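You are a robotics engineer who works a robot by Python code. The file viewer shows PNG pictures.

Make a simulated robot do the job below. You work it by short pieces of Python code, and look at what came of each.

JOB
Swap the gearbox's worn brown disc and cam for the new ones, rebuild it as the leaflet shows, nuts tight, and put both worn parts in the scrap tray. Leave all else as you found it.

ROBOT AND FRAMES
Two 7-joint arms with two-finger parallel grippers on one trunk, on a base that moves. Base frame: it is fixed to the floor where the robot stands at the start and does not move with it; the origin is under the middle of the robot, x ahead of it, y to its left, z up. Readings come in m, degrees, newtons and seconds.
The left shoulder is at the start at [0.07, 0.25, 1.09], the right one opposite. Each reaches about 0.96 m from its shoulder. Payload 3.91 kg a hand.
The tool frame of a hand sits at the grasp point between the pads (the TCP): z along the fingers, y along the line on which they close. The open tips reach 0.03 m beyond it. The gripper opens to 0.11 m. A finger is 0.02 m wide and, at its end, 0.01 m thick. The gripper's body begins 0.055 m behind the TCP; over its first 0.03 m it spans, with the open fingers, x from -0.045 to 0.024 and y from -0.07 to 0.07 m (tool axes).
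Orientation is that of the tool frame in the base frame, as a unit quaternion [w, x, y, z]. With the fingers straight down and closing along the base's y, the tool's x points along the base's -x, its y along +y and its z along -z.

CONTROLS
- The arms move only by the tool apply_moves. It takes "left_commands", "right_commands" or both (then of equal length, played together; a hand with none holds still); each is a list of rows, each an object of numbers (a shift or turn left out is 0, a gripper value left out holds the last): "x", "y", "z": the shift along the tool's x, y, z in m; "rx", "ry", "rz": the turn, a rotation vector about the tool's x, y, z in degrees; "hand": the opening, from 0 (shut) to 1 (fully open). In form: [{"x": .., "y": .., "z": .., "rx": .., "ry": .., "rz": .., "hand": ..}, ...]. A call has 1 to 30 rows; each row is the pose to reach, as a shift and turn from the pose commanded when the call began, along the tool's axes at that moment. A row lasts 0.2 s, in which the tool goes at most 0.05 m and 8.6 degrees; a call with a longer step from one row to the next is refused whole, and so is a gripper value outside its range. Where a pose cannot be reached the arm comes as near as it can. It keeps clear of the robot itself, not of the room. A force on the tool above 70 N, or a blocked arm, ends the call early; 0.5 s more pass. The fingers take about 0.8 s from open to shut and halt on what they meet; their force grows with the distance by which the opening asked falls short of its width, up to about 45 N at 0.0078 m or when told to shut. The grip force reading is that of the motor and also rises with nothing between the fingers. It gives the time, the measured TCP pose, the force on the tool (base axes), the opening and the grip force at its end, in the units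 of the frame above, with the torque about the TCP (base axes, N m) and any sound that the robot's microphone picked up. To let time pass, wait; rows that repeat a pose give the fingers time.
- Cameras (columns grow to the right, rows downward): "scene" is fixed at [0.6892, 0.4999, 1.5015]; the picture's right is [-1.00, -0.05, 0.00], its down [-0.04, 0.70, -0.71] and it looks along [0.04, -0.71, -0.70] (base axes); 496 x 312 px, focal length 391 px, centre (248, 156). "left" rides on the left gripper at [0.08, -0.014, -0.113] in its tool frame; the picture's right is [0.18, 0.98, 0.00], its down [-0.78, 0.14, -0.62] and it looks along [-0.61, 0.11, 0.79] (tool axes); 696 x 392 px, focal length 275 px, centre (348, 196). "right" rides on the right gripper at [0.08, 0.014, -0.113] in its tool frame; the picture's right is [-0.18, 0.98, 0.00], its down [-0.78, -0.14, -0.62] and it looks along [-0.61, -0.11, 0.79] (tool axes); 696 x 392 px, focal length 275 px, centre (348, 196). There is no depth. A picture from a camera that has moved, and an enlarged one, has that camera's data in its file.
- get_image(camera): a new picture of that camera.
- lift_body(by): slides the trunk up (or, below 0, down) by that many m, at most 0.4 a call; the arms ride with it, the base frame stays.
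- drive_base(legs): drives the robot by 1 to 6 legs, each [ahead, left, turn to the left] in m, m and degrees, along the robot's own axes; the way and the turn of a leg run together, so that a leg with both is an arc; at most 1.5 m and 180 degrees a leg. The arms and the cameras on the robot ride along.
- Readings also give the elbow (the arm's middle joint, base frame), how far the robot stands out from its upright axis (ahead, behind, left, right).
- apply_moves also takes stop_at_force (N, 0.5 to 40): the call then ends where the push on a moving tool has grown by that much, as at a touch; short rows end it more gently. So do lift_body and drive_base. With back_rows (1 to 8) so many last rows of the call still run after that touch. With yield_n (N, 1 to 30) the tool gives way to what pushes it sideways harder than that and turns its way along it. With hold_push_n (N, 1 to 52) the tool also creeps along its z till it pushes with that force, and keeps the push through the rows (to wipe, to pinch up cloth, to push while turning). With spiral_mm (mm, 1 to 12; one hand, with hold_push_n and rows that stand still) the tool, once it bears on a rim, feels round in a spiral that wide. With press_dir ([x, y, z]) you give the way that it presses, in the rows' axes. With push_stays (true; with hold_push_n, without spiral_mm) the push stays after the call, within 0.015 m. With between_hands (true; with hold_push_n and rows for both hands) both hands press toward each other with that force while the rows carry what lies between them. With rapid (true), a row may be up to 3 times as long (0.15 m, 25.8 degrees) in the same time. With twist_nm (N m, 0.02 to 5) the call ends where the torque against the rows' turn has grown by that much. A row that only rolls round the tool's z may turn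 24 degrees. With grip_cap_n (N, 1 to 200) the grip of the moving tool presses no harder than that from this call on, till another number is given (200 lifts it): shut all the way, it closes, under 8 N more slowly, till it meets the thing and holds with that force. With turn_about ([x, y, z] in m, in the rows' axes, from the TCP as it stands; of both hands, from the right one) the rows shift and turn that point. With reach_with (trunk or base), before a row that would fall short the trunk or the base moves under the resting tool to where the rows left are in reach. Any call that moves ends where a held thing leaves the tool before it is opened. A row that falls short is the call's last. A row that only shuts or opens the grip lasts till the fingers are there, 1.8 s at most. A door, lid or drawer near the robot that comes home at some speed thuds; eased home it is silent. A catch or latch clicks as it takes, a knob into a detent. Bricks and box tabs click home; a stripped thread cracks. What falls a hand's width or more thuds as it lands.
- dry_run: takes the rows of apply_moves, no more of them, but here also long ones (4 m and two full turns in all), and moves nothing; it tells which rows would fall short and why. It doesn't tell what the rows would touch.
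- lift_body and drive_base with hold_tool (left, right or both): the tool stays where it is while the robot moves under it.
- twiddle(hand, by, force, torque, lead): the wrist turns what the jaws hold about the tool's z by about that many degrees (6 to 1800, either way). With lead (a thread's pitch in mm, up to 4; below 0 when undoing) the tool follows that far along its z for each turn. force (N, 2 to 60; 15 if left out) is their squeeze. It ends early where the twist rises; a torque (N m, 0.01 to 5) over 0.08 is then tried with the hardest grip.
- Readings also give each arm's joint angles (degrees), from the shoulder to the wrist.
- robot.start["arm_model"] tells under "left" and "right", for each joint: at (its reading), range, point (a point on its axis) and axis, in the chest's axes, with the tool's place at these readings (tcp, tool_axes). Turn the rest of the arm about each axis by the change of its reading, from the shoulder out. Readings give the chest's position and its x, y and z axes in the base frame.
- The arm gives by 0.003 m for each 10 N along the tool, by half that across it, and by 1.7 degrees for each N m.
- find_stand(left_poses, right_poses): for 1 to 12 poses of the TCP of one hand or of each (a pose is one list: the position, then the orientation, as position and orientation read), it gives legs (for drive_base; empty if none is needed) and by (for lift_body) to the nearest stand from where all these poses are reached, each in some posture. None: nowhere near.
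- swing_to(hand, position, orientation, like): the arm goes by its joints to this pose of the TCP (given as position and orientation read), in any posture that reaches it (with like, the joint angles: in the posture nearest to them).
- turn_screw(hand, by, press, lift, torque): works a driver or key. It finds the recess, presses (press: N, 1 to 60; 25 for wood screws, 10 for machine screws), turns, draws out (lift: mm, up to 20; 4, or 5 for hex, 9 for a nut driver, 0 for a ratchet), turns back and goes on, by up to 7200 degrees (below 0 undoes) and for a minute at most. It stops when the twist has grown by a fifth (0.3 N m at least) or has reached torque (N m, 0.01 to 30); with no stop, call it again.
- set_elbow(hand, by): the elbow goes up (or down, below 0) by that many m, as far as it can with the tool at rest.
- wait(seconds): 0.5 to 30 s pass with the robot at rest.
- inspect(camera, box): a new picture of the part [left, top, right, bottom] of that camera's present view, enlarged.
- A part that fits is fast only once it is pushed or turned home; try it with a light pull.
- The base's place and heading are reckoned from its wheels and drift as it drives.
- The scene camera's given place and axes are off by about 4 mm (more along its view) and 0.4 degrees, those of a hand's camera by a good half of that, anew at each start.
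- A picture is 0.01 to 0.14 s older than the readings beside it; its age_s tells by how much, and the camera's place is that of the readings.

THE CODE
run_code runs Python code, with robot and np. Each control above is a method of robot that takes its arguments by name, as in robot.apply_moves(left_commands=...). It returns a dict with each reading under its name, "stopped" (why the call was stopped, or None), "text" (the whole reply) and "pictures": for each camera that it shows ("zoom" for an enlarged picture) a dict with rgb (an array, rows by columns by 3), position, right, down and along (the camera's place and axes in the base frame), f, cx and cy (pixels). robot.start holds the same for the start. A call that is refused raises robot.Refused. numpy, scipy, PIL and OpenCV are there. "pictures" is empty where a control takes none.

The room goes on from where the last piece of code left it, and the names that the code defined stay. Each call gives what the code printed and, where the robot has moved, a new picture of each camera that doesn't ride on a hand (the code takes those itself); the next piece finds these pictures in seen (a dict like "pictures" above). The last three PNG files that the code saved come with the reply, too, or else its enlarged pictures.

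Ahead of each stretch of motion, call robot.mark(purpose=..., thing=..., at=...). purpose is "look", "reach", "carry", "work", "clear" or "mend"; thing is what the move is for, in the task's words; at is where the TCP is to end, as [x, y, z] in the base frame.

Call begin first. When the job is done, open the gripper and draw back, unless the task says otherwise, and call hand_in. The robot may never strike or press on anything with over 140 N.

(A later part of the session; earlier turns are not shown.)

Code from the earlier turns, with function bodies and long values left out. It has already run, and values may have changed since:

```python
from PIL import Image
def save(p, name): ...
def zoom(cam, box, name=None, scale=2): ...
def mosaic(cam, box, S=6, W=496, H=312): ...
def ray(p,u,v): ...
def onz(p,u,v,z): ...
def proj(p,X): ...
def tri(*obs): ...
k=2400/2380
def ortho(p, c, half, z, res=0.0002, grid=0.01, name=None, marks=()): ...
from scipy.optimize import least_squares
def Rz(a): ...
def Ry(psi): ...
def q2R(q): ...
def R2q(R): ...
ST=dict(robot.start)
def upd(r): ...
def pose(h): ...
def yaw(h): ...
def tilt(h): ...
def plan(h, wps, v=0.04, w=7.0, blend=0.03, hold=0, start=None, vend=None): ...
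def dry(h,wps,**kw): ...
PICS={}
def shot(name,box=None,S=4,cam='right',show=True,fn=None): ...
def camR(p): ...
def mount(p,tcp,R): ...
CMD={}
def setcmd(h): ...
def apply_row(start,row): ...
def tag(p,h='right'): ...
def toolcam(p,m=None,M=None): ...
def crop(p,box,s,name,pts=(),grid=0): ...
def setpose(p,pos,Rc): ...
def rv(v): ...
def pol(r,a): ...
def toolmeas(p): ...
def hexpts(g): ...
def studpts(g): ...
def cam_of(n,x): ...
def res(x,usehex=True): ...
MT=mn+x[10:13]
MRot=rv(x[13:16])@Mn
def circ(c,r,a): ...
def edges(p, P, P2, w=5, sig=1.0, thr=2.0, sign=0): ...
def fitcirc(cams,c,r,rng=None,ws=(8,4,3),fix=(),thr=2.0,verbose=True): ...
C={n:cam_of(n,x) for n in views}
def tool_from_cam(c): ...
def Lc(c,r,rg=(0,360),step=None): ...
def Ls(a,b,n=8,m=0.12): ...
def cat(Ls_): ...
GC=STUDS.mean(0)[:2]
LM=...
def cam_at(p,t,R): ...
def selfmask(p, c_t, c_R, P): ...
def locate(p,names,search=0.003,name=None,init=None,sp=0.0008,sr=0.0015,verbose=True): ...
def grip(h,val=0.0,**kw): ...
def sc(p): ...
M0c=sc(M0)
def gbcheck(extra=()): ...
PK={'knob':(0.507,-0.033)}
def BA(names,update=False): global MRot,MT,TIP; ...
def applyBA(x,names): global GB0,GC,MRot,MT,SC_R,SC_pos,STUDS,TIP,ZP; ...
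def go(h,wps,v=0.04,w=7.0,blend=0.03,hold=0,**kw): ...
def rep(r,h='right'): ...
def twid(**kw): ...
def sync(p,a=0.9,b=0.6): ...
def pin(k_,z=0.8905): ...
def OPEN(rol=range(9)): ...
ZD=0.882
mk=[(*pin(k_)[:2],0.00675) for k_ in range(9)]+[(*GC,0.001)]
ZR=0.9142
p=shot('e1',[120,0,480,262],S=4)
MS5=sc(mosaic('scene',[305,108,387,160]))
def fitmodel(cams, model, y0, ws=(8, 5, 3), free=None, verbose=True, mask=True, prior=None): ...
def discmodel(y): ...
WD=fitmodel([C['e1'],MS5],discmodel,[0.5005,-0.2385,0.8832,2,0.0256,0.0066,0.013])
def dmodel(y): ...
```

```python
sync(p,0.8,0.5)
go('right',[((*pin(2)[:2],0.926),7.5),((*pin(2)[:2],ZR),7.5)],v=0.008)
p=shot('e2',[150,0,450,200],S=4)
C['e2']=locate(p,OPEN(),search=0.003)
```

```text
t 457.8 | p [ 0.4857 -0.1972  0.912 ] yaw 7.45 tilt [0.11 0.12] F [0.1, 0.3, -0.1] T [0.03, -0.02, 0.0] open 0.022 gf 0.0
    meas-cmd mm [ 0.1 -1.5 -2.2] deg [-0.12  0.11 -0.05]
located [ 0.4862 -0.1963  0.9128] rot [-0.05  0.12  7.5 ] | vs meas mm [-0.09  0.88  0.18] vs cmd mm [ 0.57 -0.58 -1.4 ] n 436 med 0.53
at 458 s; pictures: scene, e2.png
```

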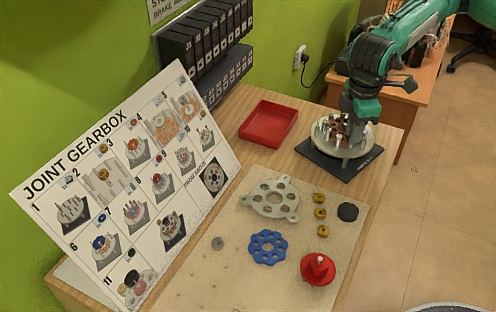

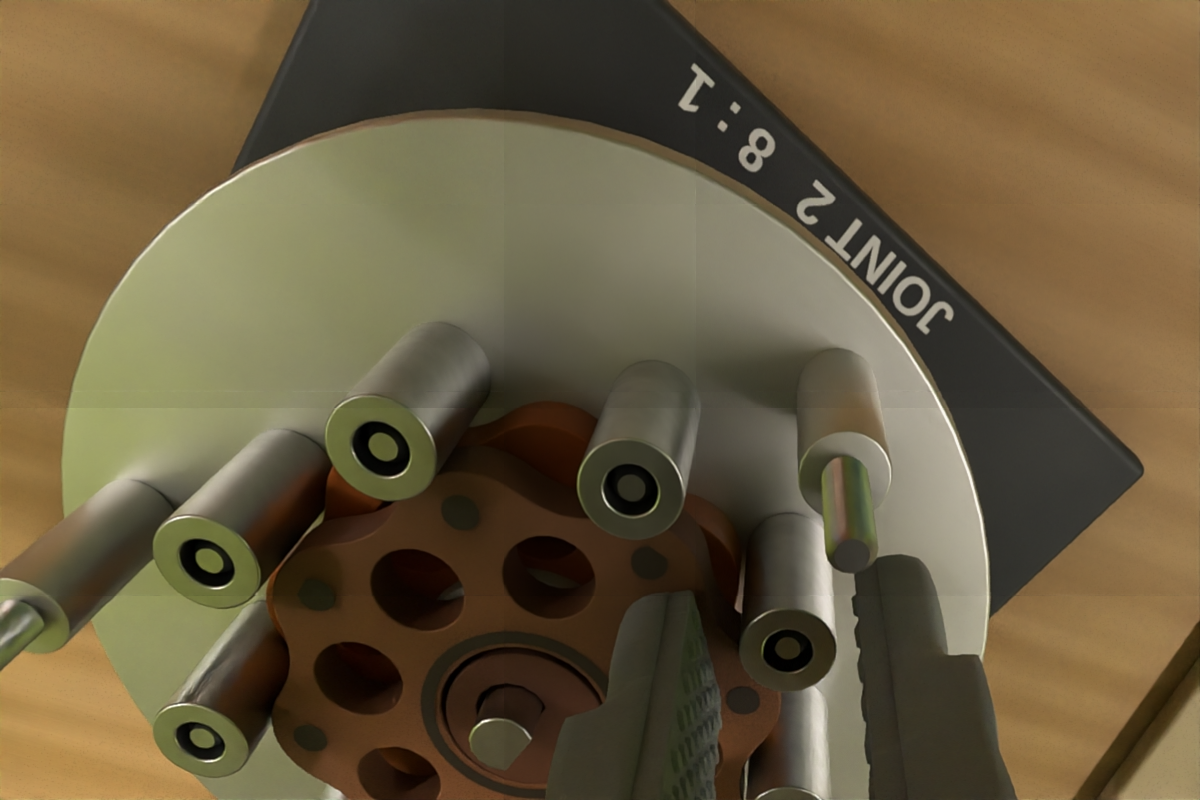

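```python
CMD['right'][0][2]=0.9128
go('right',[((*pin(2)[:2],0.9135),7.5,0.017)])
grip('right',0,grip_cap_n=30)
p=shot('e3',[150,0,450,200],S=4,show=False)
C['e3']=locate(p,OPEN(),search=0.003)
robot.mark(purpose='carry',thing='first roller, to a peg on the mat',at=[0.757,0.111,0.865])
r=go('right',[((*pin(2)[:2],0.952),7.5)],v=0.008,stop_at_force=8)
p=shot('e4',[150,0,450,200],S=4)
C['e4']=locate(p,OPEN([0,1,3,4,5,6,7,8]),search=0.003)
Z=sc(zoom('scene',[325,100,385,150],'s.png'))
```

```text
t 458.4 | p [ 0.4858 -0.1974  0.912 ] yaw 7.45 tilt [0.22 0.13] F [-0.1, 0.3, 0.3] T [-0.02, 0.03, -0.02] open 0.017 gf 0.0
    meas-cmd mm [ 0.2 -1.7 -1.5] deg [-0.13  0.22 -0.05]
t 459.4 | p [ 0.4857 -0.1968  0.9123] yaw 7.45 tilt [0.23 0.01] F [0.2, 1.6, -0.1] T [0.04, -0.02, -0.02] open 0.0128 gf 28.7
located [ 0.4864 -0.1961  0.9128] rot [0.04 0.28 7.53] | vs meas mm [ 0.26 -0.05  0.31] vs cmd mm [ 0.86 -0.42 -0.67] n 416 med 0.51
t 461.5 | p [ 0.487  -0.1973  0.9524] yaw 7.45 tilt [0.23 0.01] F [0.1, 0.0, -0.4] T [-0.05, 0.0, 0.02] open 0.0128 gf 28.6
    meas-cmd mm [ 1.4 -1.6  0.4] deg [-0.01  0.23 -0.05]
located [ 0.4868 -0.1969  0.9516] rot [0.04 0.23 7.49] | vs meas mm [-0.61 -0.05 -0.96] vs cmd mm [ 1.19 -1.21 -0.35] n 516 med 0.51
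at 462 s; pictures: scene, e4.png, s.png
```

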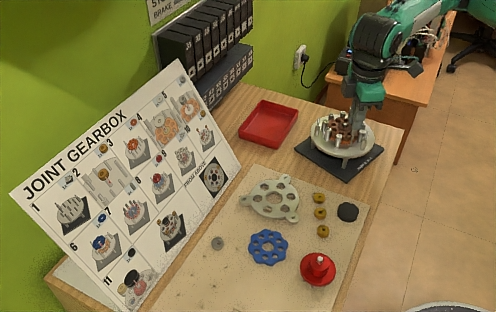

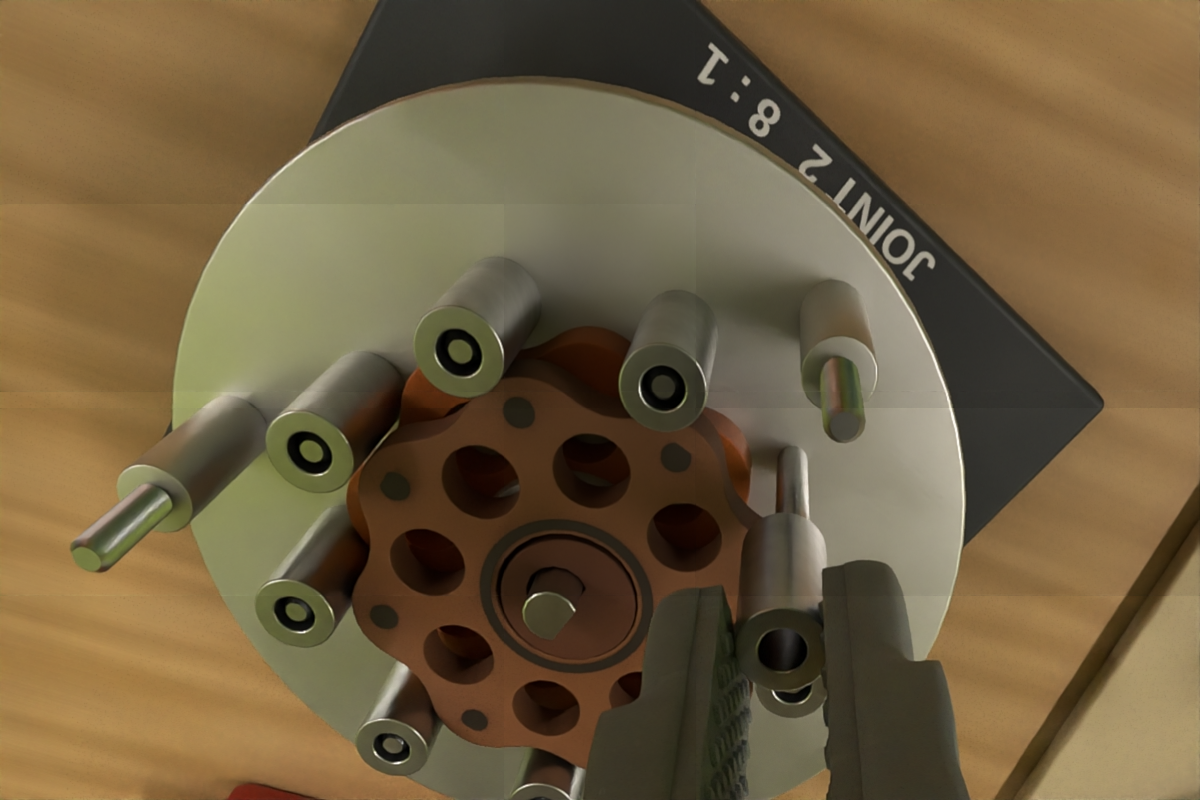

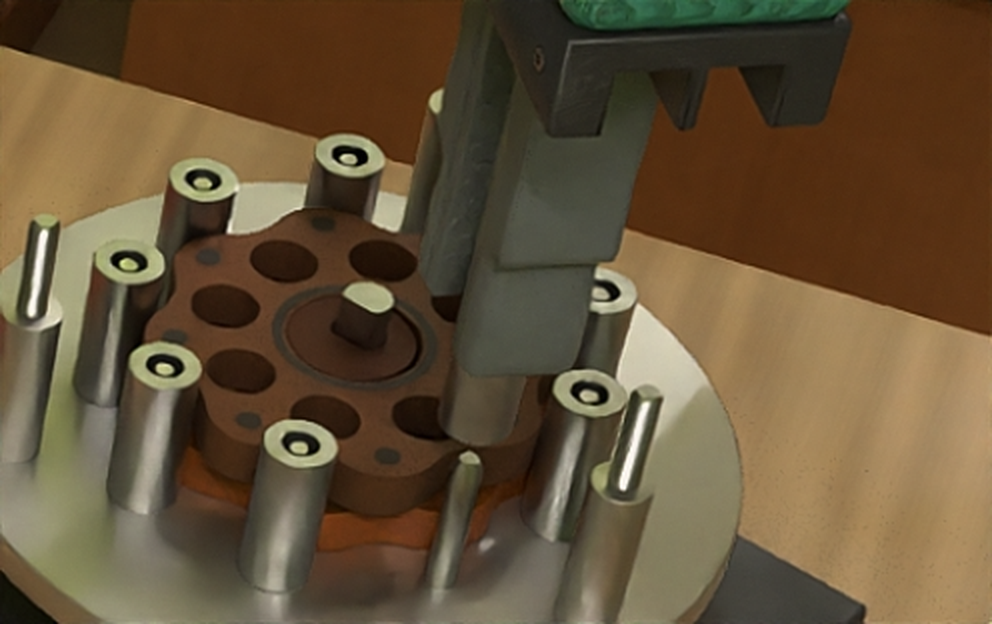

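```python
sync(p,0.5,0.5)
PEG=[onz(M0c,u*k,v*k,0.819) for u,v in[(1412,1173),(1346,1278),(1274,1393),(1198,1517),(1215,1217),(1141,1326),(1060,1444)]]
print(np.array(PEG))
go('right',[((*pin(2)[:2],0.985),7.5),((0.66,0.02,0.975),7.5),((*PEG[1][:2],0.94),7.5),((*PEG[1][:2],0.899),7.5)],blend=0.025,v=0.04)
p=shot('g1',[170,0,530,230],S=4)
```

```text
[[0.7372 0.0707 0.819 ]
 [0.7556 0.111  0.819 ]
 [0.7741 0.152  0.819 ]
 [0.7922 0.1929 0.819 ]
 [0.801  0.091  0.819 ]
 [0.8192 0.1316 0.819 ]
 [0.8377 0.1723 0.819 ]]
t 465.4 | p [0.7561 0.1085 0.899 ] yaw 7.45 tilt [-0.01  0.11] F [0.3, 0.2, 0.0] T [0.0, 0.01, -0.01] open 0.0128 gf 29.0
    meas-cmd mm [ 0.5 -2.5  0. ] deg [-0.11 -0.01 -0.05]
at 465 s; pictures: scene, g1.png
```

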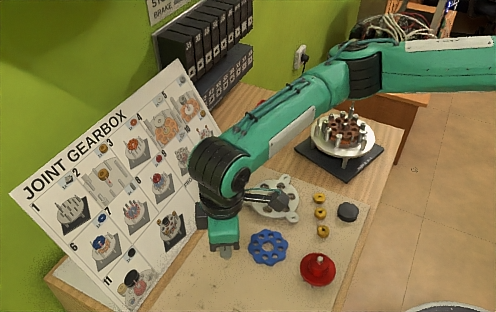

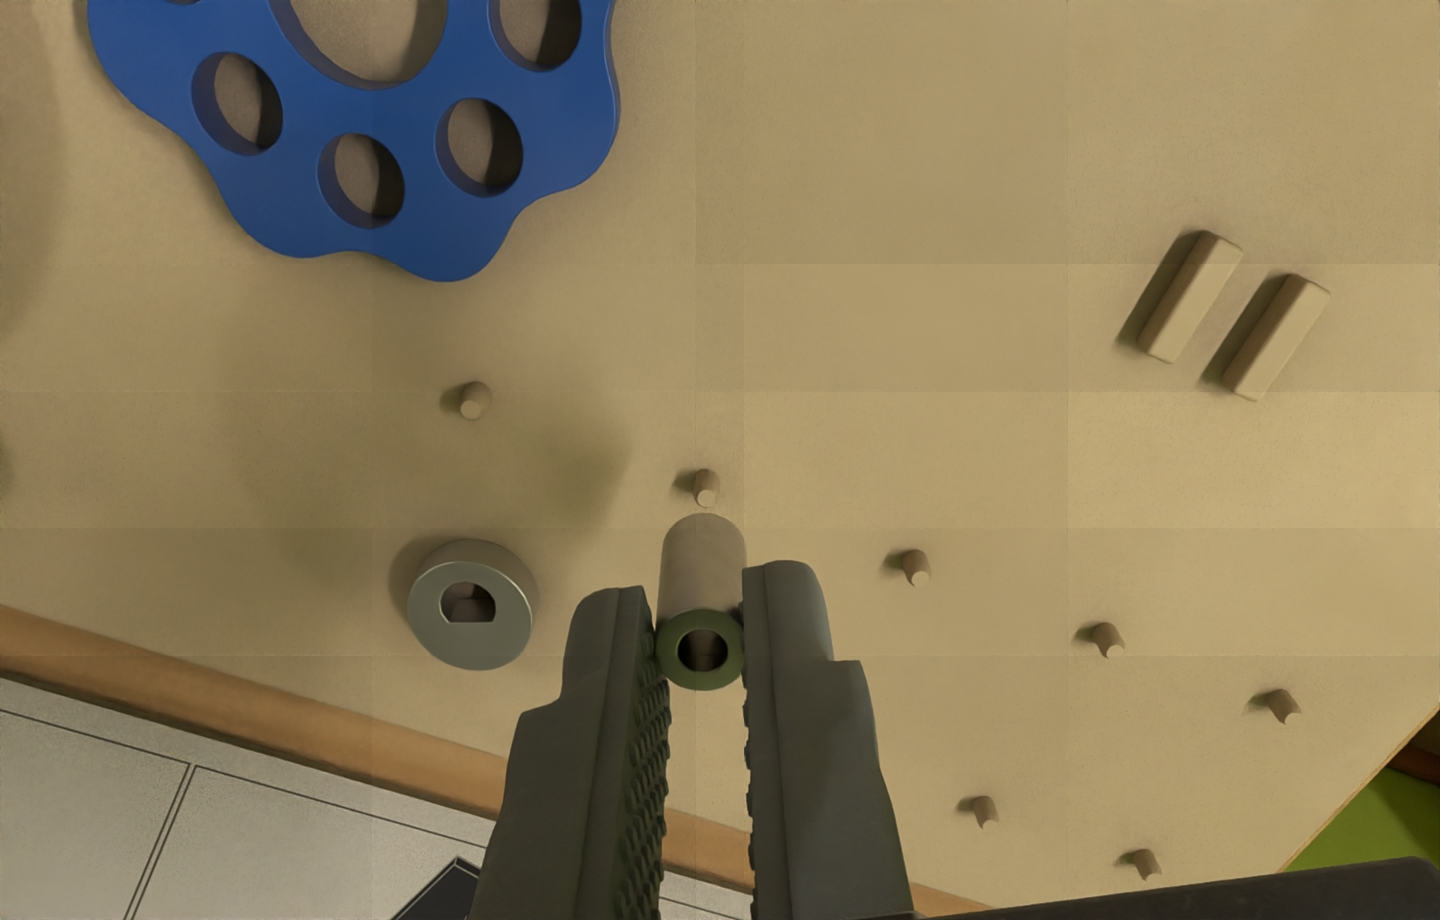

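```python
cg=cam_at(p,*toolmeas(p)); C['g1']=cg
pg=[(470,407),(706,497),(920,576),(1114,651),None,(989,821),(1151,876)]
ps=[(1412,1173),(1346,1278),(1274,1393),(1198,1517),(1215,1217),(1141,1326),(1060,1444)]
for a,b in zip(pg,ps):
    if a: print(tri((cg,*a),(M0c,b[0]*k,b[1]*k)))
for z in (0.815,0.817,0.819):
    Q=np.array([onz(cg,*a,z) for a in pg[:4]+[(1291,718)]]); print(z,np.linalg.norm(np.diff(Q,axis=0),axis=1),Q[1])
cd8=cam_at(PICS['d8'],*toolmeas(PICS['d8']))
BD=fitmodel([M0c],discmodel,[0.676,0.063,0.8175,-10-22.5+45,0.0255,0.0066,0.013],free=[0,1,3,4,5,6])
for c_ in (cg,cd8):
    best=None
    for dx in(-0.002,0,0.002):
        for dy in(-0.002,0,0.002):
            y=fitmodel([c_],discmodel,[BD[0]+dx,BD[1]+dy,0.8185,BD[3],0.0255,0.0066,0.013],free=[0,1,2,3],ws=(12,6,3),verbose=False)
            P,P2=discmodel(y); q,nn,ok=edges(c_,P,P2,3); n_=(np.abs(((proj(c_,P)-q)*nn).sum(1))[ok]<0.8).sum()
            if best is None or n_>best[0]: best=(n_,y)
    print(best)
def inhand(p): return setpose(p,MT,MRot)
def rollerfit(p,z0=0.0221):
    ic=inhand(p); ic.pop('tcp',None)
    y=fitmodel([ic],lambda y:cat([Lc(y[:3],0.0035,step=10),Lc(y[:3],0.00675,rg=(-50,50,130,230),step=8)]),[0,0,z0],free=[0,1],ws=(12,6,3),mask=False)
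    return y
rollerfit(p); rollerfit(PICS['e3'])
```

```text
(array([0.7384, 0.0681, 0.8164]), [0.0012610387920695381, 0.0012610387920697283])
(array([0.7568, 0.1091, 0.8172]), [0.0012691255102824177, 0.0012691255102827077])
(array([0.7754, 0.15  , 0.8165]), [0.0011312198600017323, 0.0011312198600016564])
(array([0.7938, 0.1909, 0.8167]), [0.0014909218625717648, 0.001490921862571942])
(array([0.8086, 0.1561, 0.8585]), [0.0038265522593390333, 0.003826552259338941])
(array([0.8277, 0.1912, 0.8534]), [0.003039331767395219, 0.0030393317673950053])
0.815 [0.0455 0.0453 0.0455 0.0452] [0.7589 0.1084 0.815 ]
0.817 [0.0451 0.0449 0.045  0.0447] [0.7581 0.1085 0.817 ]
0.819 [0.0446 0.0444 0.0446 0.0443] [0.7572 0.1085 0.819 ]
fit [ 0.676   0.063   0.8175 10.7402  0.0256  0.0067  0.013 ] n 300 med px 0.02
(np.int64(130), array([ 0.6779,  0.0628,  0.8197, 10.5221,  0.0255,  0.0066,  0.013 ]))
(np.int64(101), array([ 0.678 ,  0.0628,  0.8188, 10.7843,  0.0255,  0.0066,  0.013 ]))
fit [ 0.0008 -0.      0.0221] n 61 med px 0.28
fit [ 0.0008 -0.      0.0221] n 61 med px 0.48
at 465 s; pictures: none, as the robot has not moved
```

```python
PEGS=[]
for a in pg[:4]+[(1291,718),(989,821),(1151,876)]:
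    y=fitcirc([cg],onz(cg,*a,0.817),0.0018,fix='zr',ws=(3,2),thr=1.0,verbose=False); PEGS.append(y[:3])
PEGS=np.array(PEGS); print(PEGS)
BD=np.array([0.6779,0.0628,0.8195,10.55,0.0255,0.0066,0.013]); BD=fitmodel([cg],discmodel,BD,free=[0,1,3],ws=(5,3))
def cammodel(y): # hole x,y,z, flat normal angle, hole radius, flat dist, ecc, outer radius
    return cat([dmodel(y[:6]),Lc(np.array(y[:3])+pol(y[6],y[3]),y[7],step=6)])
c0=onz(cg,468,606,0.8192)
NC=fitmodel([cg],cammodel,[c0[0],c0[1],0.8192,0,0.0054,0.0034,0.002,0.0124],free=[0,1,3,4,5,6,7],ws=(8,5,3))
LM['bdisc']=discmodel(BD); LM['ncam']=cammodel(NC)
for i in range(7): LM['peg%d'%i]=Lc(PEGS[i],0.0018,step=20)
p['loc']=toolmeas(p); sync(p,0.8,0.5)
def tcp_for(target,off,psi): # off: place of the held thing in the tool frame (x,y)
    return np.array(target[:2])-(Ry(psi)@[off[0],off[1],0])[:2]
T=tcp_for(PEGS[1],(0.0008,0),7.5)
go('right',[((*T,0.885),7.5),((*T,0.8745),7.5)],v=0.01)
p=shot('g2',[170,0,530,230],S=4,show=False)
MATL=['bdisc','ncam']+['peg%d'%i for i in range(7)]
C['g2']=locate(p,MATL,name='a.png')
```

```text
[[0.7395 0.0674 0.817 ]
 [0.7582 0.1086 0.817 ]
 [0.7767 0.1496 0.817 ]
 [0.7955 0.1903 0.817 ]
 [0.8141 0.2313 0.817 ]
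 [0.8394 0.1698 0.817 ]
 [0.8582 0.2095 0.817 ]]
fit [ 0.6779  0.0628  0.8195 10.5124  0.0255  0.0066  0.013 ] n 134 med px 0.26
fit [ 0.7775  0.0604  0.8192 -3.1475  0.0054  0.0035  0.0025  0.0123] n 103 med px 0.22
t 466.7 | p [0.7581 0.11   0.8756] yaw 7.45 tilt [-0.01  0.11] F [-0.4, -0.2, -0.9] T [0.01, -0.04, 0.02] open 0.0128 gf 28.7
    meas-cmd mm [-0.9  1.3  1.1] deg [-0.11 -0.01 -0.05]
located [0.7591 0.1091 0.876 ] rot [-0.13 -0.03  7.42] | vs meas mm [ 0.2  -0.09  0.22] vs cmd mm [0.13 0.39 1.5 ] n 281 med 0.26
at 467 s; pictures: scene, a.png
```

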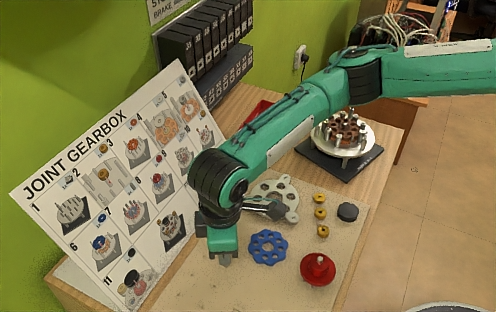

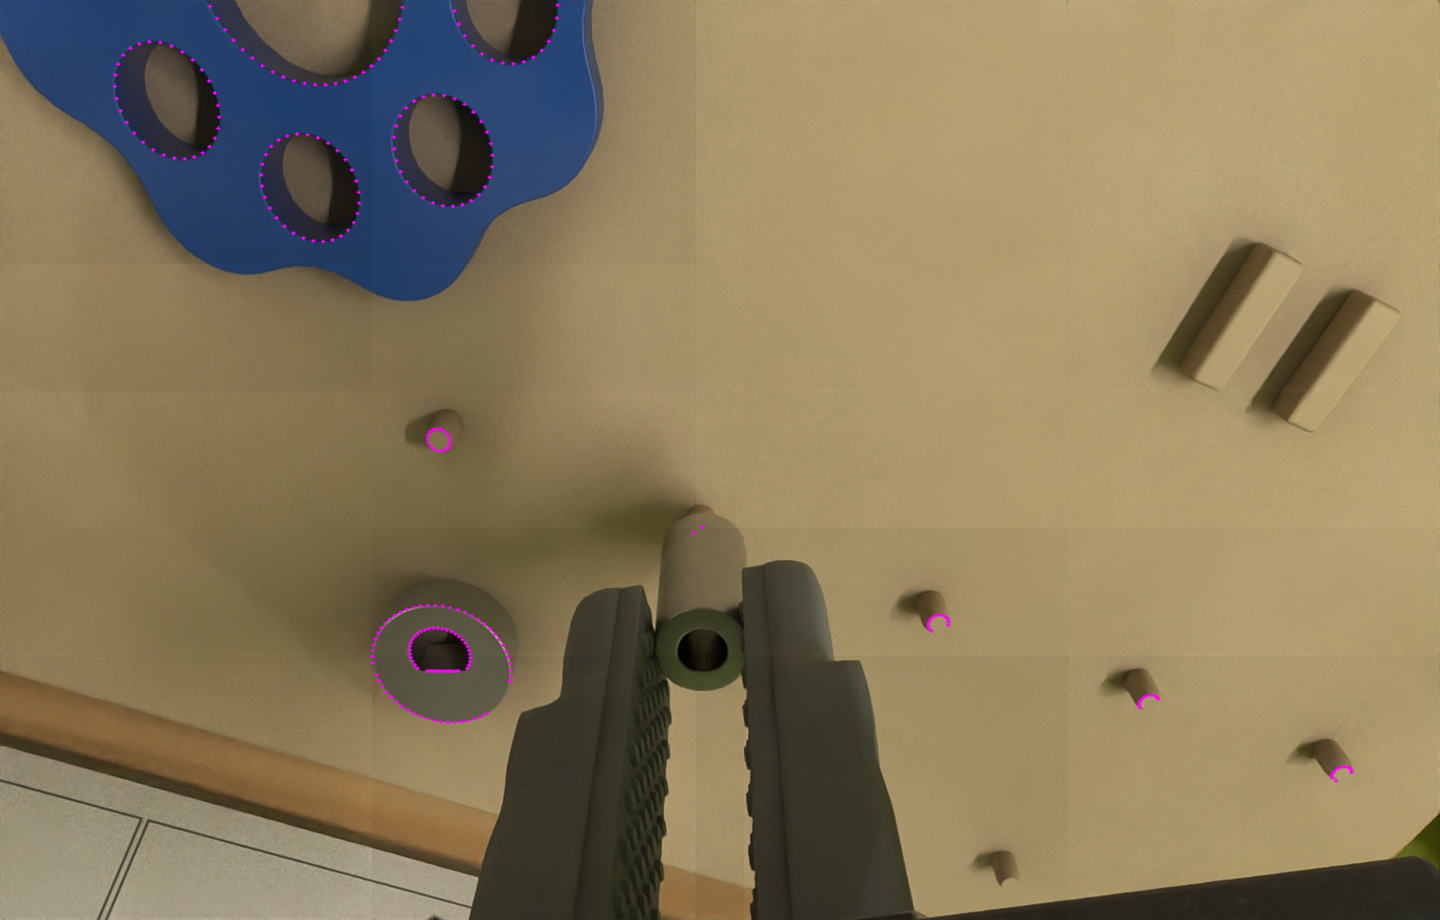

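```python
CMD['right'][0][2]=p['loc'][0][2]
r=go('right',[((*T,0.860),7.5)],v=0.003,stop_at_force=3)
zz=pose('right')[0][2]
ROL={}
def gbloc(name,rol,box=[170,0,530,215],show=False,search=0.004):
    p=shot(name,box,S=4,show=False); C[name]=locate(p,OPEN(rol),search=search,name=(name+'.png') if show else None); return p
if r['stopped'] and zz<0.8662:
    ROL[2]=(1,T.copy())
    robot.mark(purpose='clear',thing='first roller',at=[*T,0.89])
    grip('right',0.022)
    robot.mark(purpose='reach',thing='second roller',at=[*pin(1)[:2],ZR])
    go('right',[((*T,0.90),7.5),((0.66,-0.02,0.965),7.5),((*pin(1)[:2],0.972),7.5),((*pin(1)[:2],0.930),7.5)],blend=0.025,v=0.04)
    p=gbloc('e5',[0,1,3,4,5,6,7,8],show=True)
```

```text
t 468.2 | p [0.7578 0.1097 0.869 ] yaw 7.45 tilt [-0.02  0.34] F [0.2, -3.1, -0.6] T [-0.13, 0.06, 0.03] open 0.0128 gf 29.5
    stopped in row 5 (right hand): the force on the tool changed by as much as was asked; the commanded pose now lies on the row's line, as far along as the tool got
    meas-cmd mm [-1.2  1.   9. ] deg [-0.34 -0.02 -0.05]
    (cmd z reset)
at 468 s; pictures: scene
```

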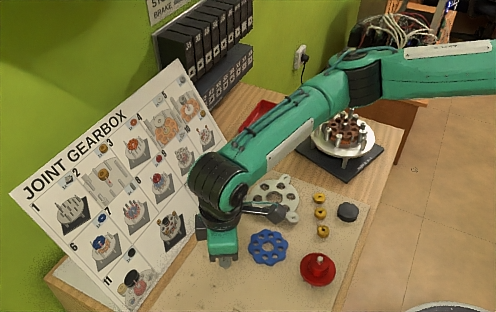

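```python
T=T+[0,-0.0007]
r=go('right',[((*T,0.8675),7.5),((*T,0.860),7.5)],v=0.003,stop_at_force=5)
zz=pose('right')[0][2]
if r['stopped'] and zz<0.8662:
    ROL[2]=(1,T.copy())
    robot.mark(purpose='clear',thing='first roller',at=[*T,0.89])
    grip('right',0.022)
    robot.mark(purpose='reach',thing='second roller',at=[*pin(1)[:2],ZR])
    go('right',[((*T,0.90),7.5),((0.66,-0.02,0.965),7.5),((*pin(1)[:2],0.972),7.5),((*pin(1)[:2],0.930),7.5)],blend=0.025,v=0.04)
    p=gbloc('e5',[0,1,3,4,5,6,7,8],show=True)
```

```text
t 469.9 | p [0.7588 0.1101 0.864 ] yaw 7.57 tilt [-0. -0.] F [0.4, 0.0, 0.7] T [0.02, 0.01, -0.02] open 0.0128 gf 28.7
    stopped in row 6 (right hand): the force on the tool changed by as much as was asked; the commanded pose now lies on the row's line, as far along as the tool got
    meas-cmd mm [-0.2  2.1  4. ] deg [-0.    0.    0.07]
    (cmd z reset)
t 470.9 | p [0.7589 0.1097 0.864 ] yaw 7.57 tilt [-0. -0.] F [0.4, -0.4, 0.0] T [-0.01, -0.01, 0.04] open 0.0216 gf 0.1
t 474.8 | p [ 0.5195 -0.1944  0.9302] yaw 7.57 tilt [ 0.01 -0.11] F [-0.1, 1.0, -1.2] T [-0.01, 0.0, 0.03] open 0.0216 gf 0.1
    meas-cmd mm [2.5 2.7 0.2] deg [0.11 0.01 0.07]
located [ 0.5172 -0.1943  0.9304] rot [0.03 0.   7.51] | vs meas mm [-2.01  0.01  0.2 ] vs cmd mm [0.22 2.83 0.42] n 529 med 0.49
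at 475 s; pictures: scene, e5.png
```

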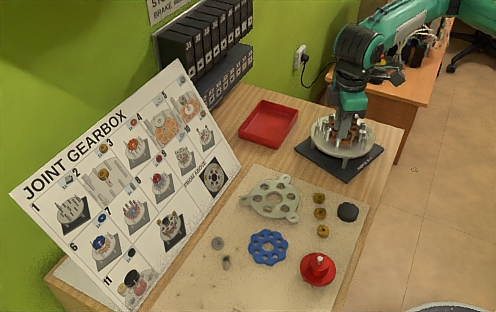

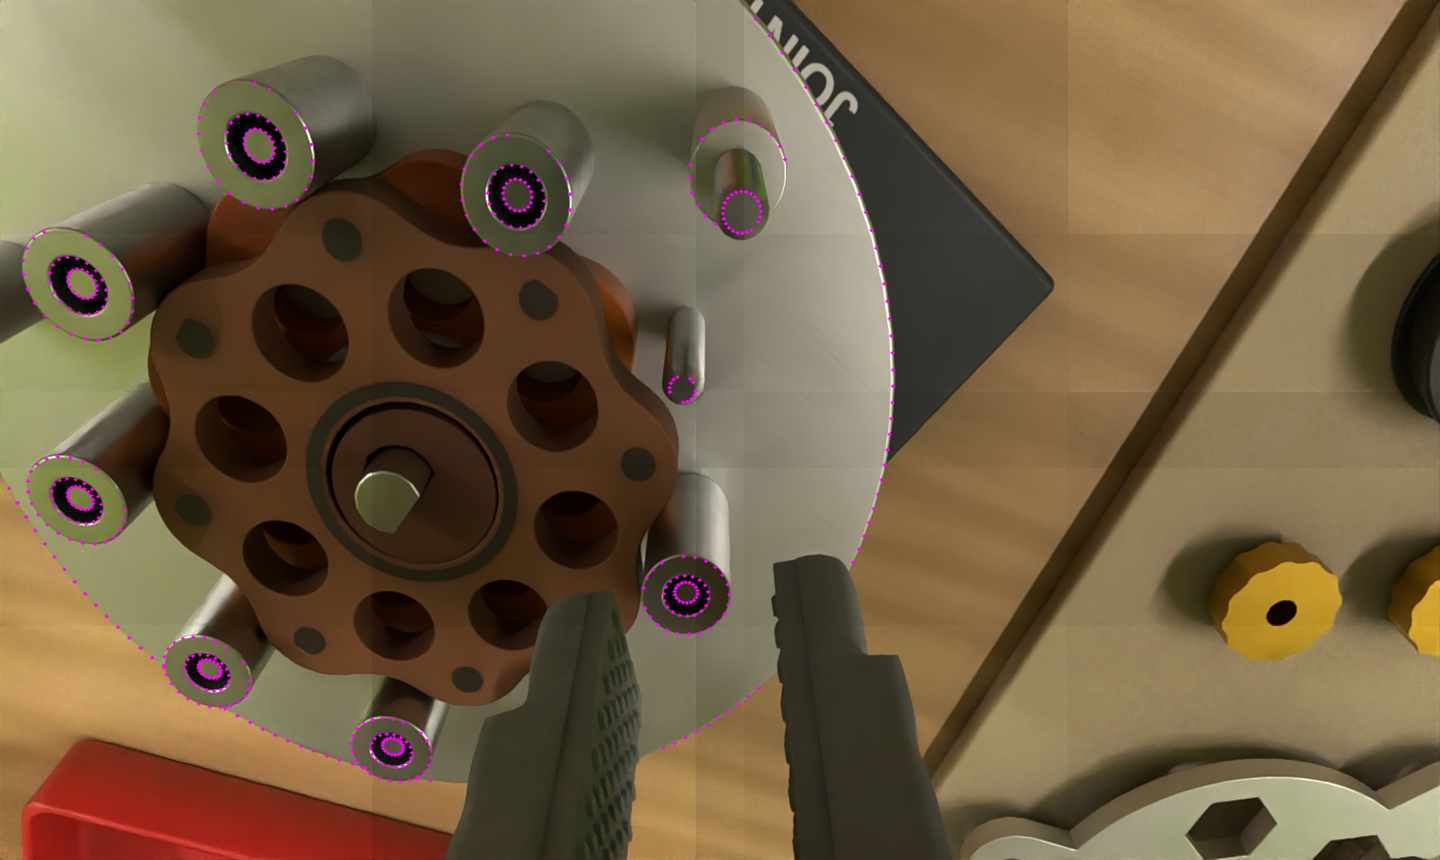

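```python
def toolerr(p,target):  # error of the located TCP in the tool's axes (x,y) and world z, mm
    e=p['loc'][0]-np.array(target); et=p['loc'][1].T@e; return np.array([et[0],et[1],e[2]])*1e3
def pick_pin(k_,rol,box):
    global p
    tg=np.r_[pin(k_)[:2],0.9138]
    sync(p,0.85,0.5)
    go('right',[((*tg[:2],0.924),7.5),(tg,7.5)],v=0.008)
    p=gbloc('e%d_a'%k_,rol,box,search=0.003); e=toolerr(p,tg); print('err',e.round(2))
    if abs(e[1])>1.0 or abs(e[0])>2.5 or e[2]>1.0 or e[2]<-1.3:
        sync(p,0.9,0.3); go('right',[(tg,7.5,0.018)])
    grip('right',0)
    if abs(ST['right_opening']-0.0128)>0.001: return False
    robot.mark(purpose='carry',thing='roller, to a peg on the mat',at=[*PEGS[NEXT][:2],0.864])
    r=go('right',[((*tg[:2],0.952),7.5)],v=0.008,stop_at_force=8)
    return not r['stopped'] and abs(ST['right_opening']-0.0128)<0.001
def matloc(name,show=False,box=[150,0,510,215],lm=None):
    p=shot(name,box,S=4,show=False); C[name]=locate(p,lm or MATL,search=0.004,name=(name+'.png') if show else None); return p
def slide_down(T,psi,zgoal,zmin,tol=0.0022,F=5,tries=3,v=0.003):
    T=np.array(T,float)
    for i in range(tries):
        r=go('right',[((*T,zmin),psi)],v=v,stop_at_force=F)
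        zz=pose('right')[0][2]; f=np.array(r['right_force'])
        if zz<zgoal+tol: return T,bool(r['stopped'])
        if np.linalg.norm(f[:2])<2.0: return T,False
        T=T+f[:2]*0.00022
    return T,False
def to_peg(k_,i):
    global p
    go('right',[((*pin(k_)[:2],0.99),7.5),((0.67,0.03,0.975),7.5),((*PEGS[i][:2],0.94),7.5),((*PEGS[i][:2],0.884),7.5)],blend=0.025,v=0.042)
    p=matloc('g%d_a'%k_,show=True); off=rollerfit(p); return off
def on_peg(k_,i,off):
    global p
    T=tcp_for(PEGS[i],off,7.5); zc=0.809+0.0325+off[2]
    sync(p,0.85,0.5); go('right',[((*T,zc+0.0105),7.5)],v=0.006)
    p=matloc('g%d_b'%k_); e=toolerr(p,np.r_[T,zc]); print('err',e.round(2))
    sync(p,0.8,0.3); CMD['right'][0][2]=p['loc'][0][2]
    if np.hypot(e[0],e[1])>0.8: go('right',[((*T,zc+0.0098),7.5)])
    T,ok=slide_down(T,7.5,zc,zc-0.005); ROL[k_]=(i,T); return ok
NEXT=2
ok=pick_pin(1,[0,1,3,4,5,6,7,8],[170,0,470,200]); print(ok)
if ok: off=to_peg(1,2)
```

```text
t 475.9 | p [ 0.5175 -0.1972  0.9124] yaw 7.57 tilt [ 0.01 -0.11] F [0.0, -0.1, 1.1] T [-0.04, -0.01, -0.01] open 0.0216 gf 0.0
    meas-cmd mm [ 0.5 -0.1 -1.4] deg [0.11 0.01 0.07]
located [ 0.5173 -0.1977  0.9139] rot [ 0.07 -0.02  7.53] | vs meas mm [-0.67  0.05  1.16] vs cmd mm [ 0.31 -0.61  0.14] n 456 med 0.52
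err [-0.22 -0.64  0.14]
t 476.7 | p [ 0.5175 -0.1971  0.9125] yaw 7.45 tilt [0.11 0.01] F [-0.8, 0.5, 0.8] T [0.04, -0.04, -0.01] open 0.0128 gf 28.4
t 479.0 | p [ 0.5176 -0.197   0.9521] yaw 7.45 tilt [0.11 0.01] F [0.2, -0.7, -0.2] T [-0.01, 0.01, 0.02] open 0.0128 gf 28.1
    meas-cmd mm [0.6 0.1 0.1] deg [-0.01  0.11 -0.05]
True
t 482.9 | p [0.7759 0.1481 0.8845] yaw 7.45 tilt [-0.01  0.11] F [-0.2, -1.3, -0.4] T [-0.01, 0.01, 0.0] open 0.0128 gf 28.4
    meas-cmd mm [-0.8 -1.5  0.5] deg [-0.11 -0.01 -0.05]
located [0.7764 0.1495 0.8854] rot [-0.11  0.    7.44] | vs meas mm [0.07 1.54 0.66] vs cmd mm [-0.25 -0.19  1.45] n 178 med 0.43
fit [0.0007 0.0001 0.0221] n 60 med px 0.28
at 483 s; pictures: scene, g1_a.png
```

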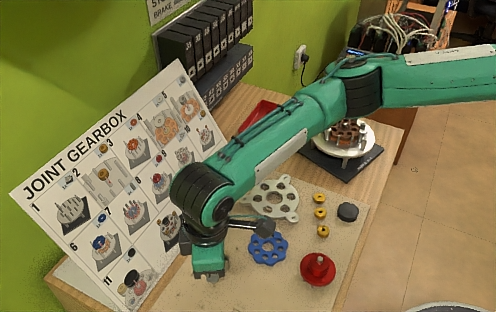

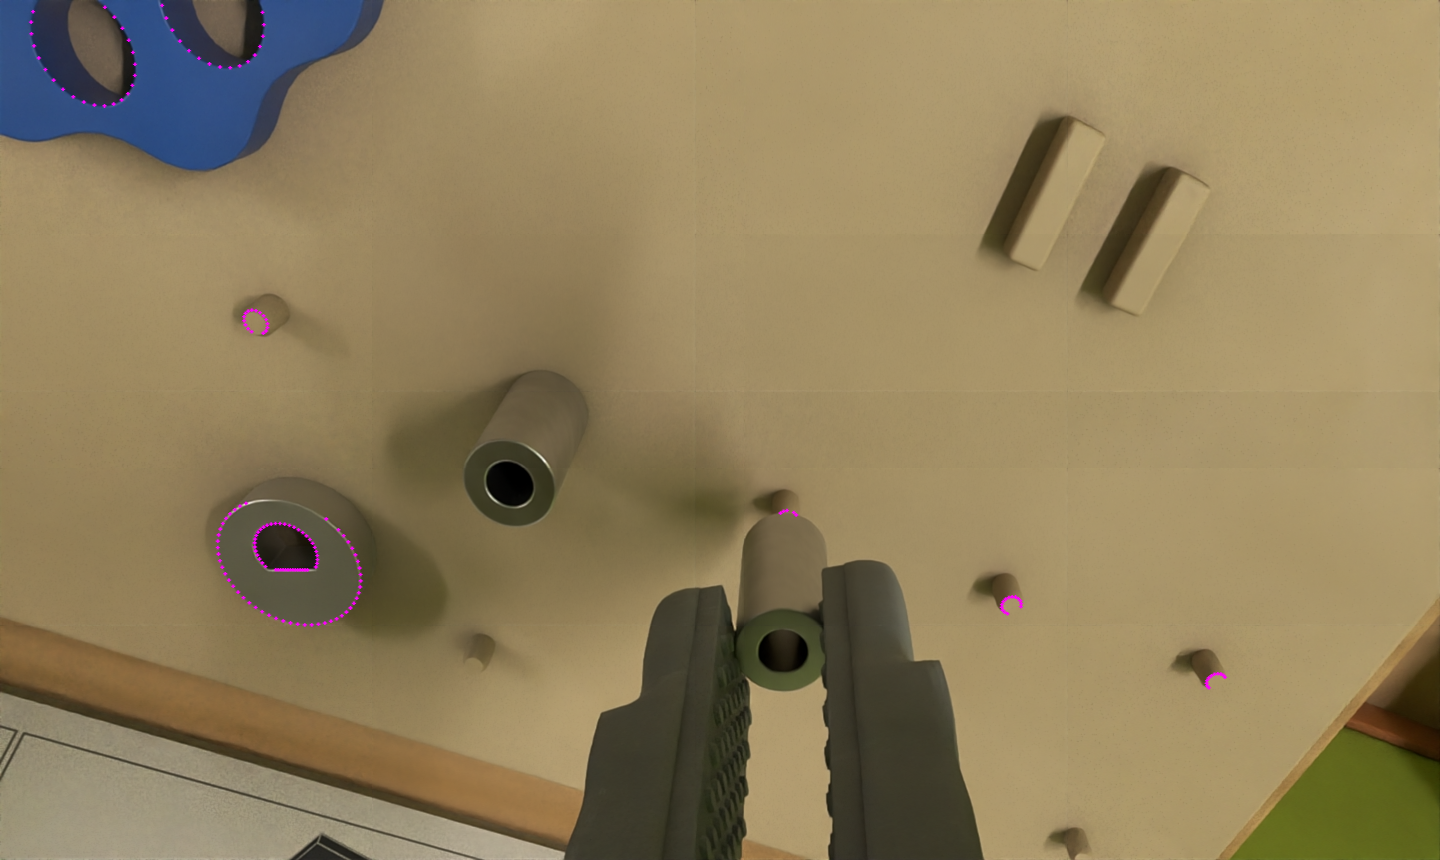

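```python
off=rollerfit(p,0.0232)
def add_roller_lm(i,c):
    y=fitmodel([c],lambda y:cat([Lc(y[:3],0.0035,step=12),Lc(y[:3],0.00675,step=10)]),[*PEGS[i][:2],0.8414],free=[0,1],ws=(8,5,3))
    LM['mrol%d'%i]=cat([Lc(y[:3],0.0035,step=15),Lc(y[:3],0.00675,step=12)]); MR_[i]=y
    if 'peg%d'%i in MATL: MATL.remove('peg%d'%i)
    if 'mrol%d'%i not in MATL: MATL.append('mrol%d'%i)
MR_={}
add_roller_lm(1,C['g1_a'])
ok=on_peg(1,2,off); print(ok)
def back_to_pin(k_,rol,box):
    global p
    T=CMD['right'][0][:2]
    robot.mark(purpose='clear',thing='roller on its peg',at=[*T,0.89])
    grip('right',0.022)
    robot.mark(purpose='reach',thing='next roller',at=[*pin(k_)[:2],ZR])
    go('right',[((*T,0.90),7.5),((0.67,-0.02,0.972),7.5),((*pin(k_)[:2],0.975),7.5),((*pin(k_)[:2],0.930),7.5)],blend=0.025,v=0.042)
    p=gbloc('e%d_h'%k_,rol,box,show=True,search=0.005)
if ok: back_to_pin(7,[0,3,4,5,6,7,8],[250,0,610,215])
```

```text
fit [ 0.0001 -0.0001  0.0232] n 59 med px 0.47
fit [0.7581 0.1092 0.8414] n 66 med px 0.51
t 484.2 | p [0.7761 0.148  0.8742] yaw 7.45 tilt [-0.01  0.11] F [-0.3, 0.9, 0.0] T [0.0, 0.0, -0.02] open 0.0128 gf 28.4
    meas-cmd mm [-0.6 -1.7 -1. ] deg [-0.11 -0.01 -0.05]
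located [0.7777 0.1482 0.8737] rot [-0.16 -0.05  7.5 ] | vs meas mm [ 0.54 -0.12  0.14] vs cmd mm [ 0.92 -1.54 -1.47] n 211 med 0.44
err [-0.72 -1.67  9.03]
t 484.7 | p [0.7738 0.1487 0.8738] yaw 7.45 tilt [-0.01  0.11] F [0.1, 0.2, -0.7] T [0.0, 0.03, 0.01] open 0.0128 gf 28.9
    meas-cmd mm [-2.9 -1.  -0.7] deg [-0.11 -0.01 -0.05]
t 486.7 | p [0.7773 0.1502 0.8632] yaw 7.45 tilt [-0.01  0.11] F [0.4, 0.7, 0.1] T [0.01, -0.06, 0.0] open 0.0128 gf 28.4
    stopped in row 7 (right hand): the force on the tool changed by as much as was asked; the commanded pose now lies on the row's line, as far along as the tool got
    meas-cmd mm [0.6 0.5 3.5] deg [-0.11 -0.01 -0.05]
    (cmd z reset)
True
t 487.4 | p [0.7768 0.1505 0.863 ] yaw 7.45 tilt [0.1  0.24] F [0.6, 0.7, -0.1] T [-0.02, -0.01, 0.03] open 0.0218 gf 0.1
t 491.7 | p [ 0.5279 -0.2772  0.9294] yaw 7.45 tilt [0.11 0.12] F [-0.3, -0.6, 0.2] T [0.01, 0.02, 0.0] open 0.0218 gf 0.0
    meas-cmd mm [ 0.6 -1.1 -0.6] deg [-0.12  0.11 -0.05]
located [ 0.5263 -0.278   0.9294] rot [0.   0.04 7.58] | vs meas mm [-1.28 -0.81  0.1 ] vs cmd mm [-1.02 -1.91 -0.59] n 538 med 0.51
at 492 s; pictures: scene, e7_h.png
```

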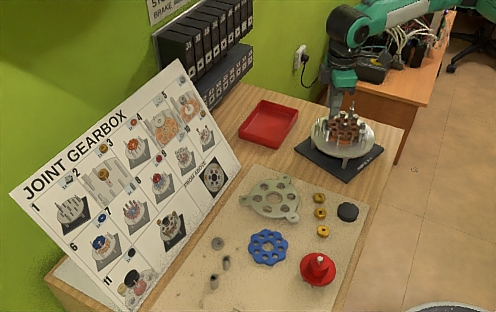

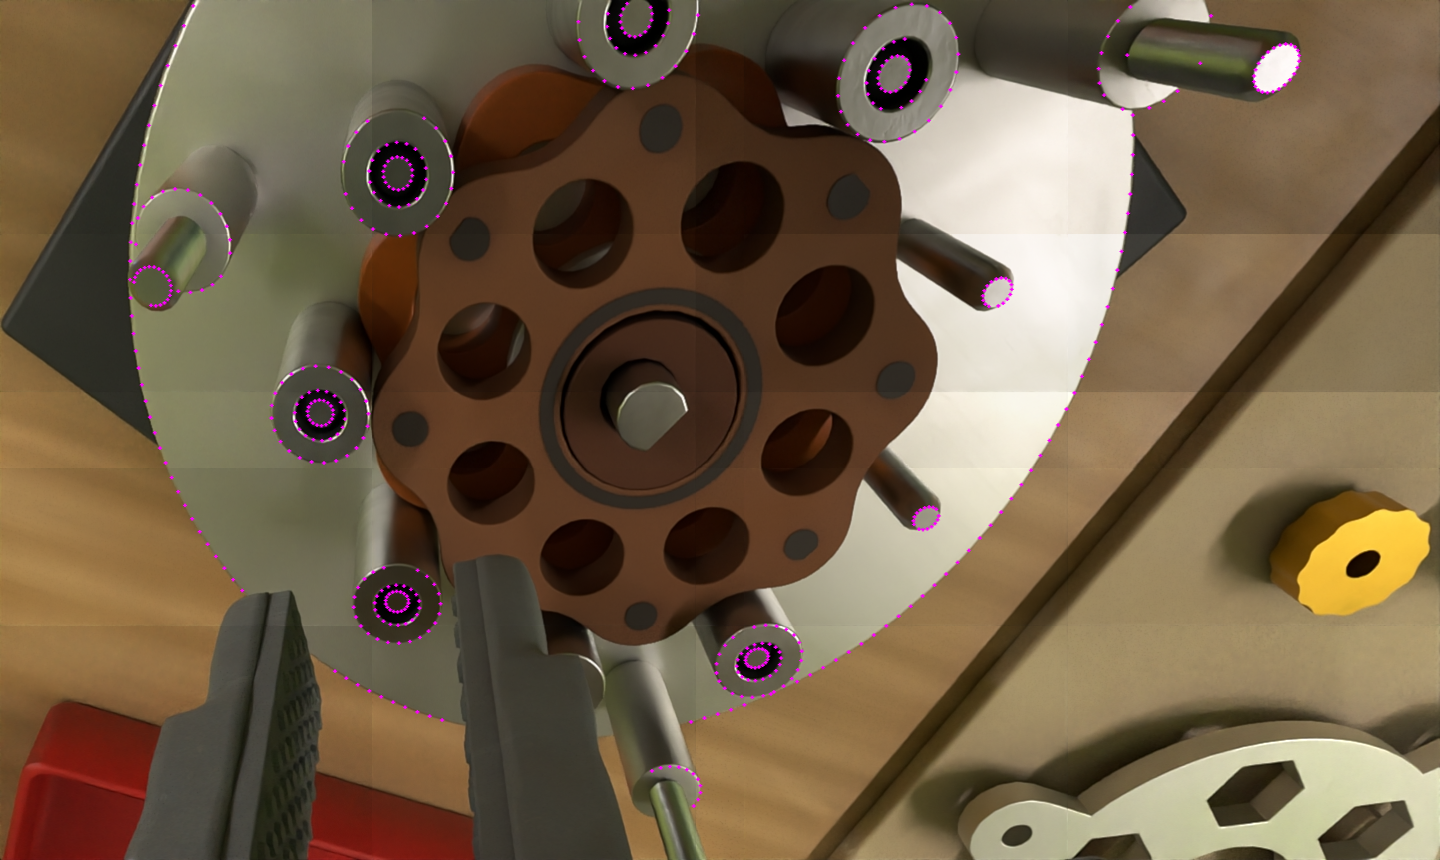

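```python
PEGS=np.vstack([PEGS,PEGS[5]-(PEGS[2]-PEGS[1]),PEGS[5]-2*(PEGS[2]-PEGS[1])])
MATL.remove('peg2')
NEXT=3
ok=pick_pin(7,[0,3,4,5,6,7,8],[250,0,550,200]); print(ok)
zin=PICS['e7_a']['loc'][0][2]-0.8907
if ok:
    off=to_peg(7,3)
```

```text
t 492.8 | p [ 0.5262 -0.2743  0.9152] yaw 7.45 tilt [0.11 0.12] F [-0.4, -0.4, -1.1] T [0.01, 0.01, 0.01] open 0.0218 gf 0.0
    meas-cmd mm [-1.1  1.8  1.4] deg [-0.12  0.11 -0.05]
located [ 0.5275 -0.2738  0.9145] rot [-0.02 -0.    7.59] | vs meas mm [0.77 0.24 0.14] vs cmd mm [0.17 2.34 0.75] n 480 med 0.51
err [-0.48  2.3   0.75]
t 493.5 | p [ 0.5269 -0.2762  0.9139] yaw 7.45 tilt [0.11 0.12] F [-0.2, 0.0, -1.2] T [-0.01, 0.01, 0.04] open 0.018 gf 0.1
    meas-cmd mm [-0.4 -0.1  0.1] deg [-0.12  0.11 -0.05]
t 494.6 | p [ 0.5272 -0.2764  0.9138] yaw 7.45 tilt [-0. -0.] F [0.1, 1.0, 0.3] T [0.05, 0.02, -0.03] open 0.0132 gf 26.8
t 496.7 | p [ 0.5296 -0.2763  0.9504] yaw 7.45 tilt [-0. -0.] F [-0.1, -0.5, -0.4] T [0.0, -0.01, -0.02] open 0.0131 gf 26.4
    meas-cmd mm [ 2.3 -0.2 -1.6] deg [ 0.   -0.   -0.05]
True
t 501.3 | p [0.7961 0.1891 0.8864] yaw 7.45 tilt [-0.01  0.11] F [0.1, 0.4, -0.4] T [0.03, 0.0, 0.0] open 0.0121 gf 24.0
    meas-cmd mm [ 0.6 -1.2  2.4] deg [-0.11 -0.01 -0.05]
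located [0.7961 0.1905 0.8866] rot [-0.08 -0.04  7.48] | vs meas mm [-0.19  1.07  0.42] vs cmd mm [0.59 0.21 2.63] n 131 med 0.45
fit [0.0002 0.0001 0.0221] n 61 med px 0.48
at 501 s; pictures: scene, g7_a.png
```

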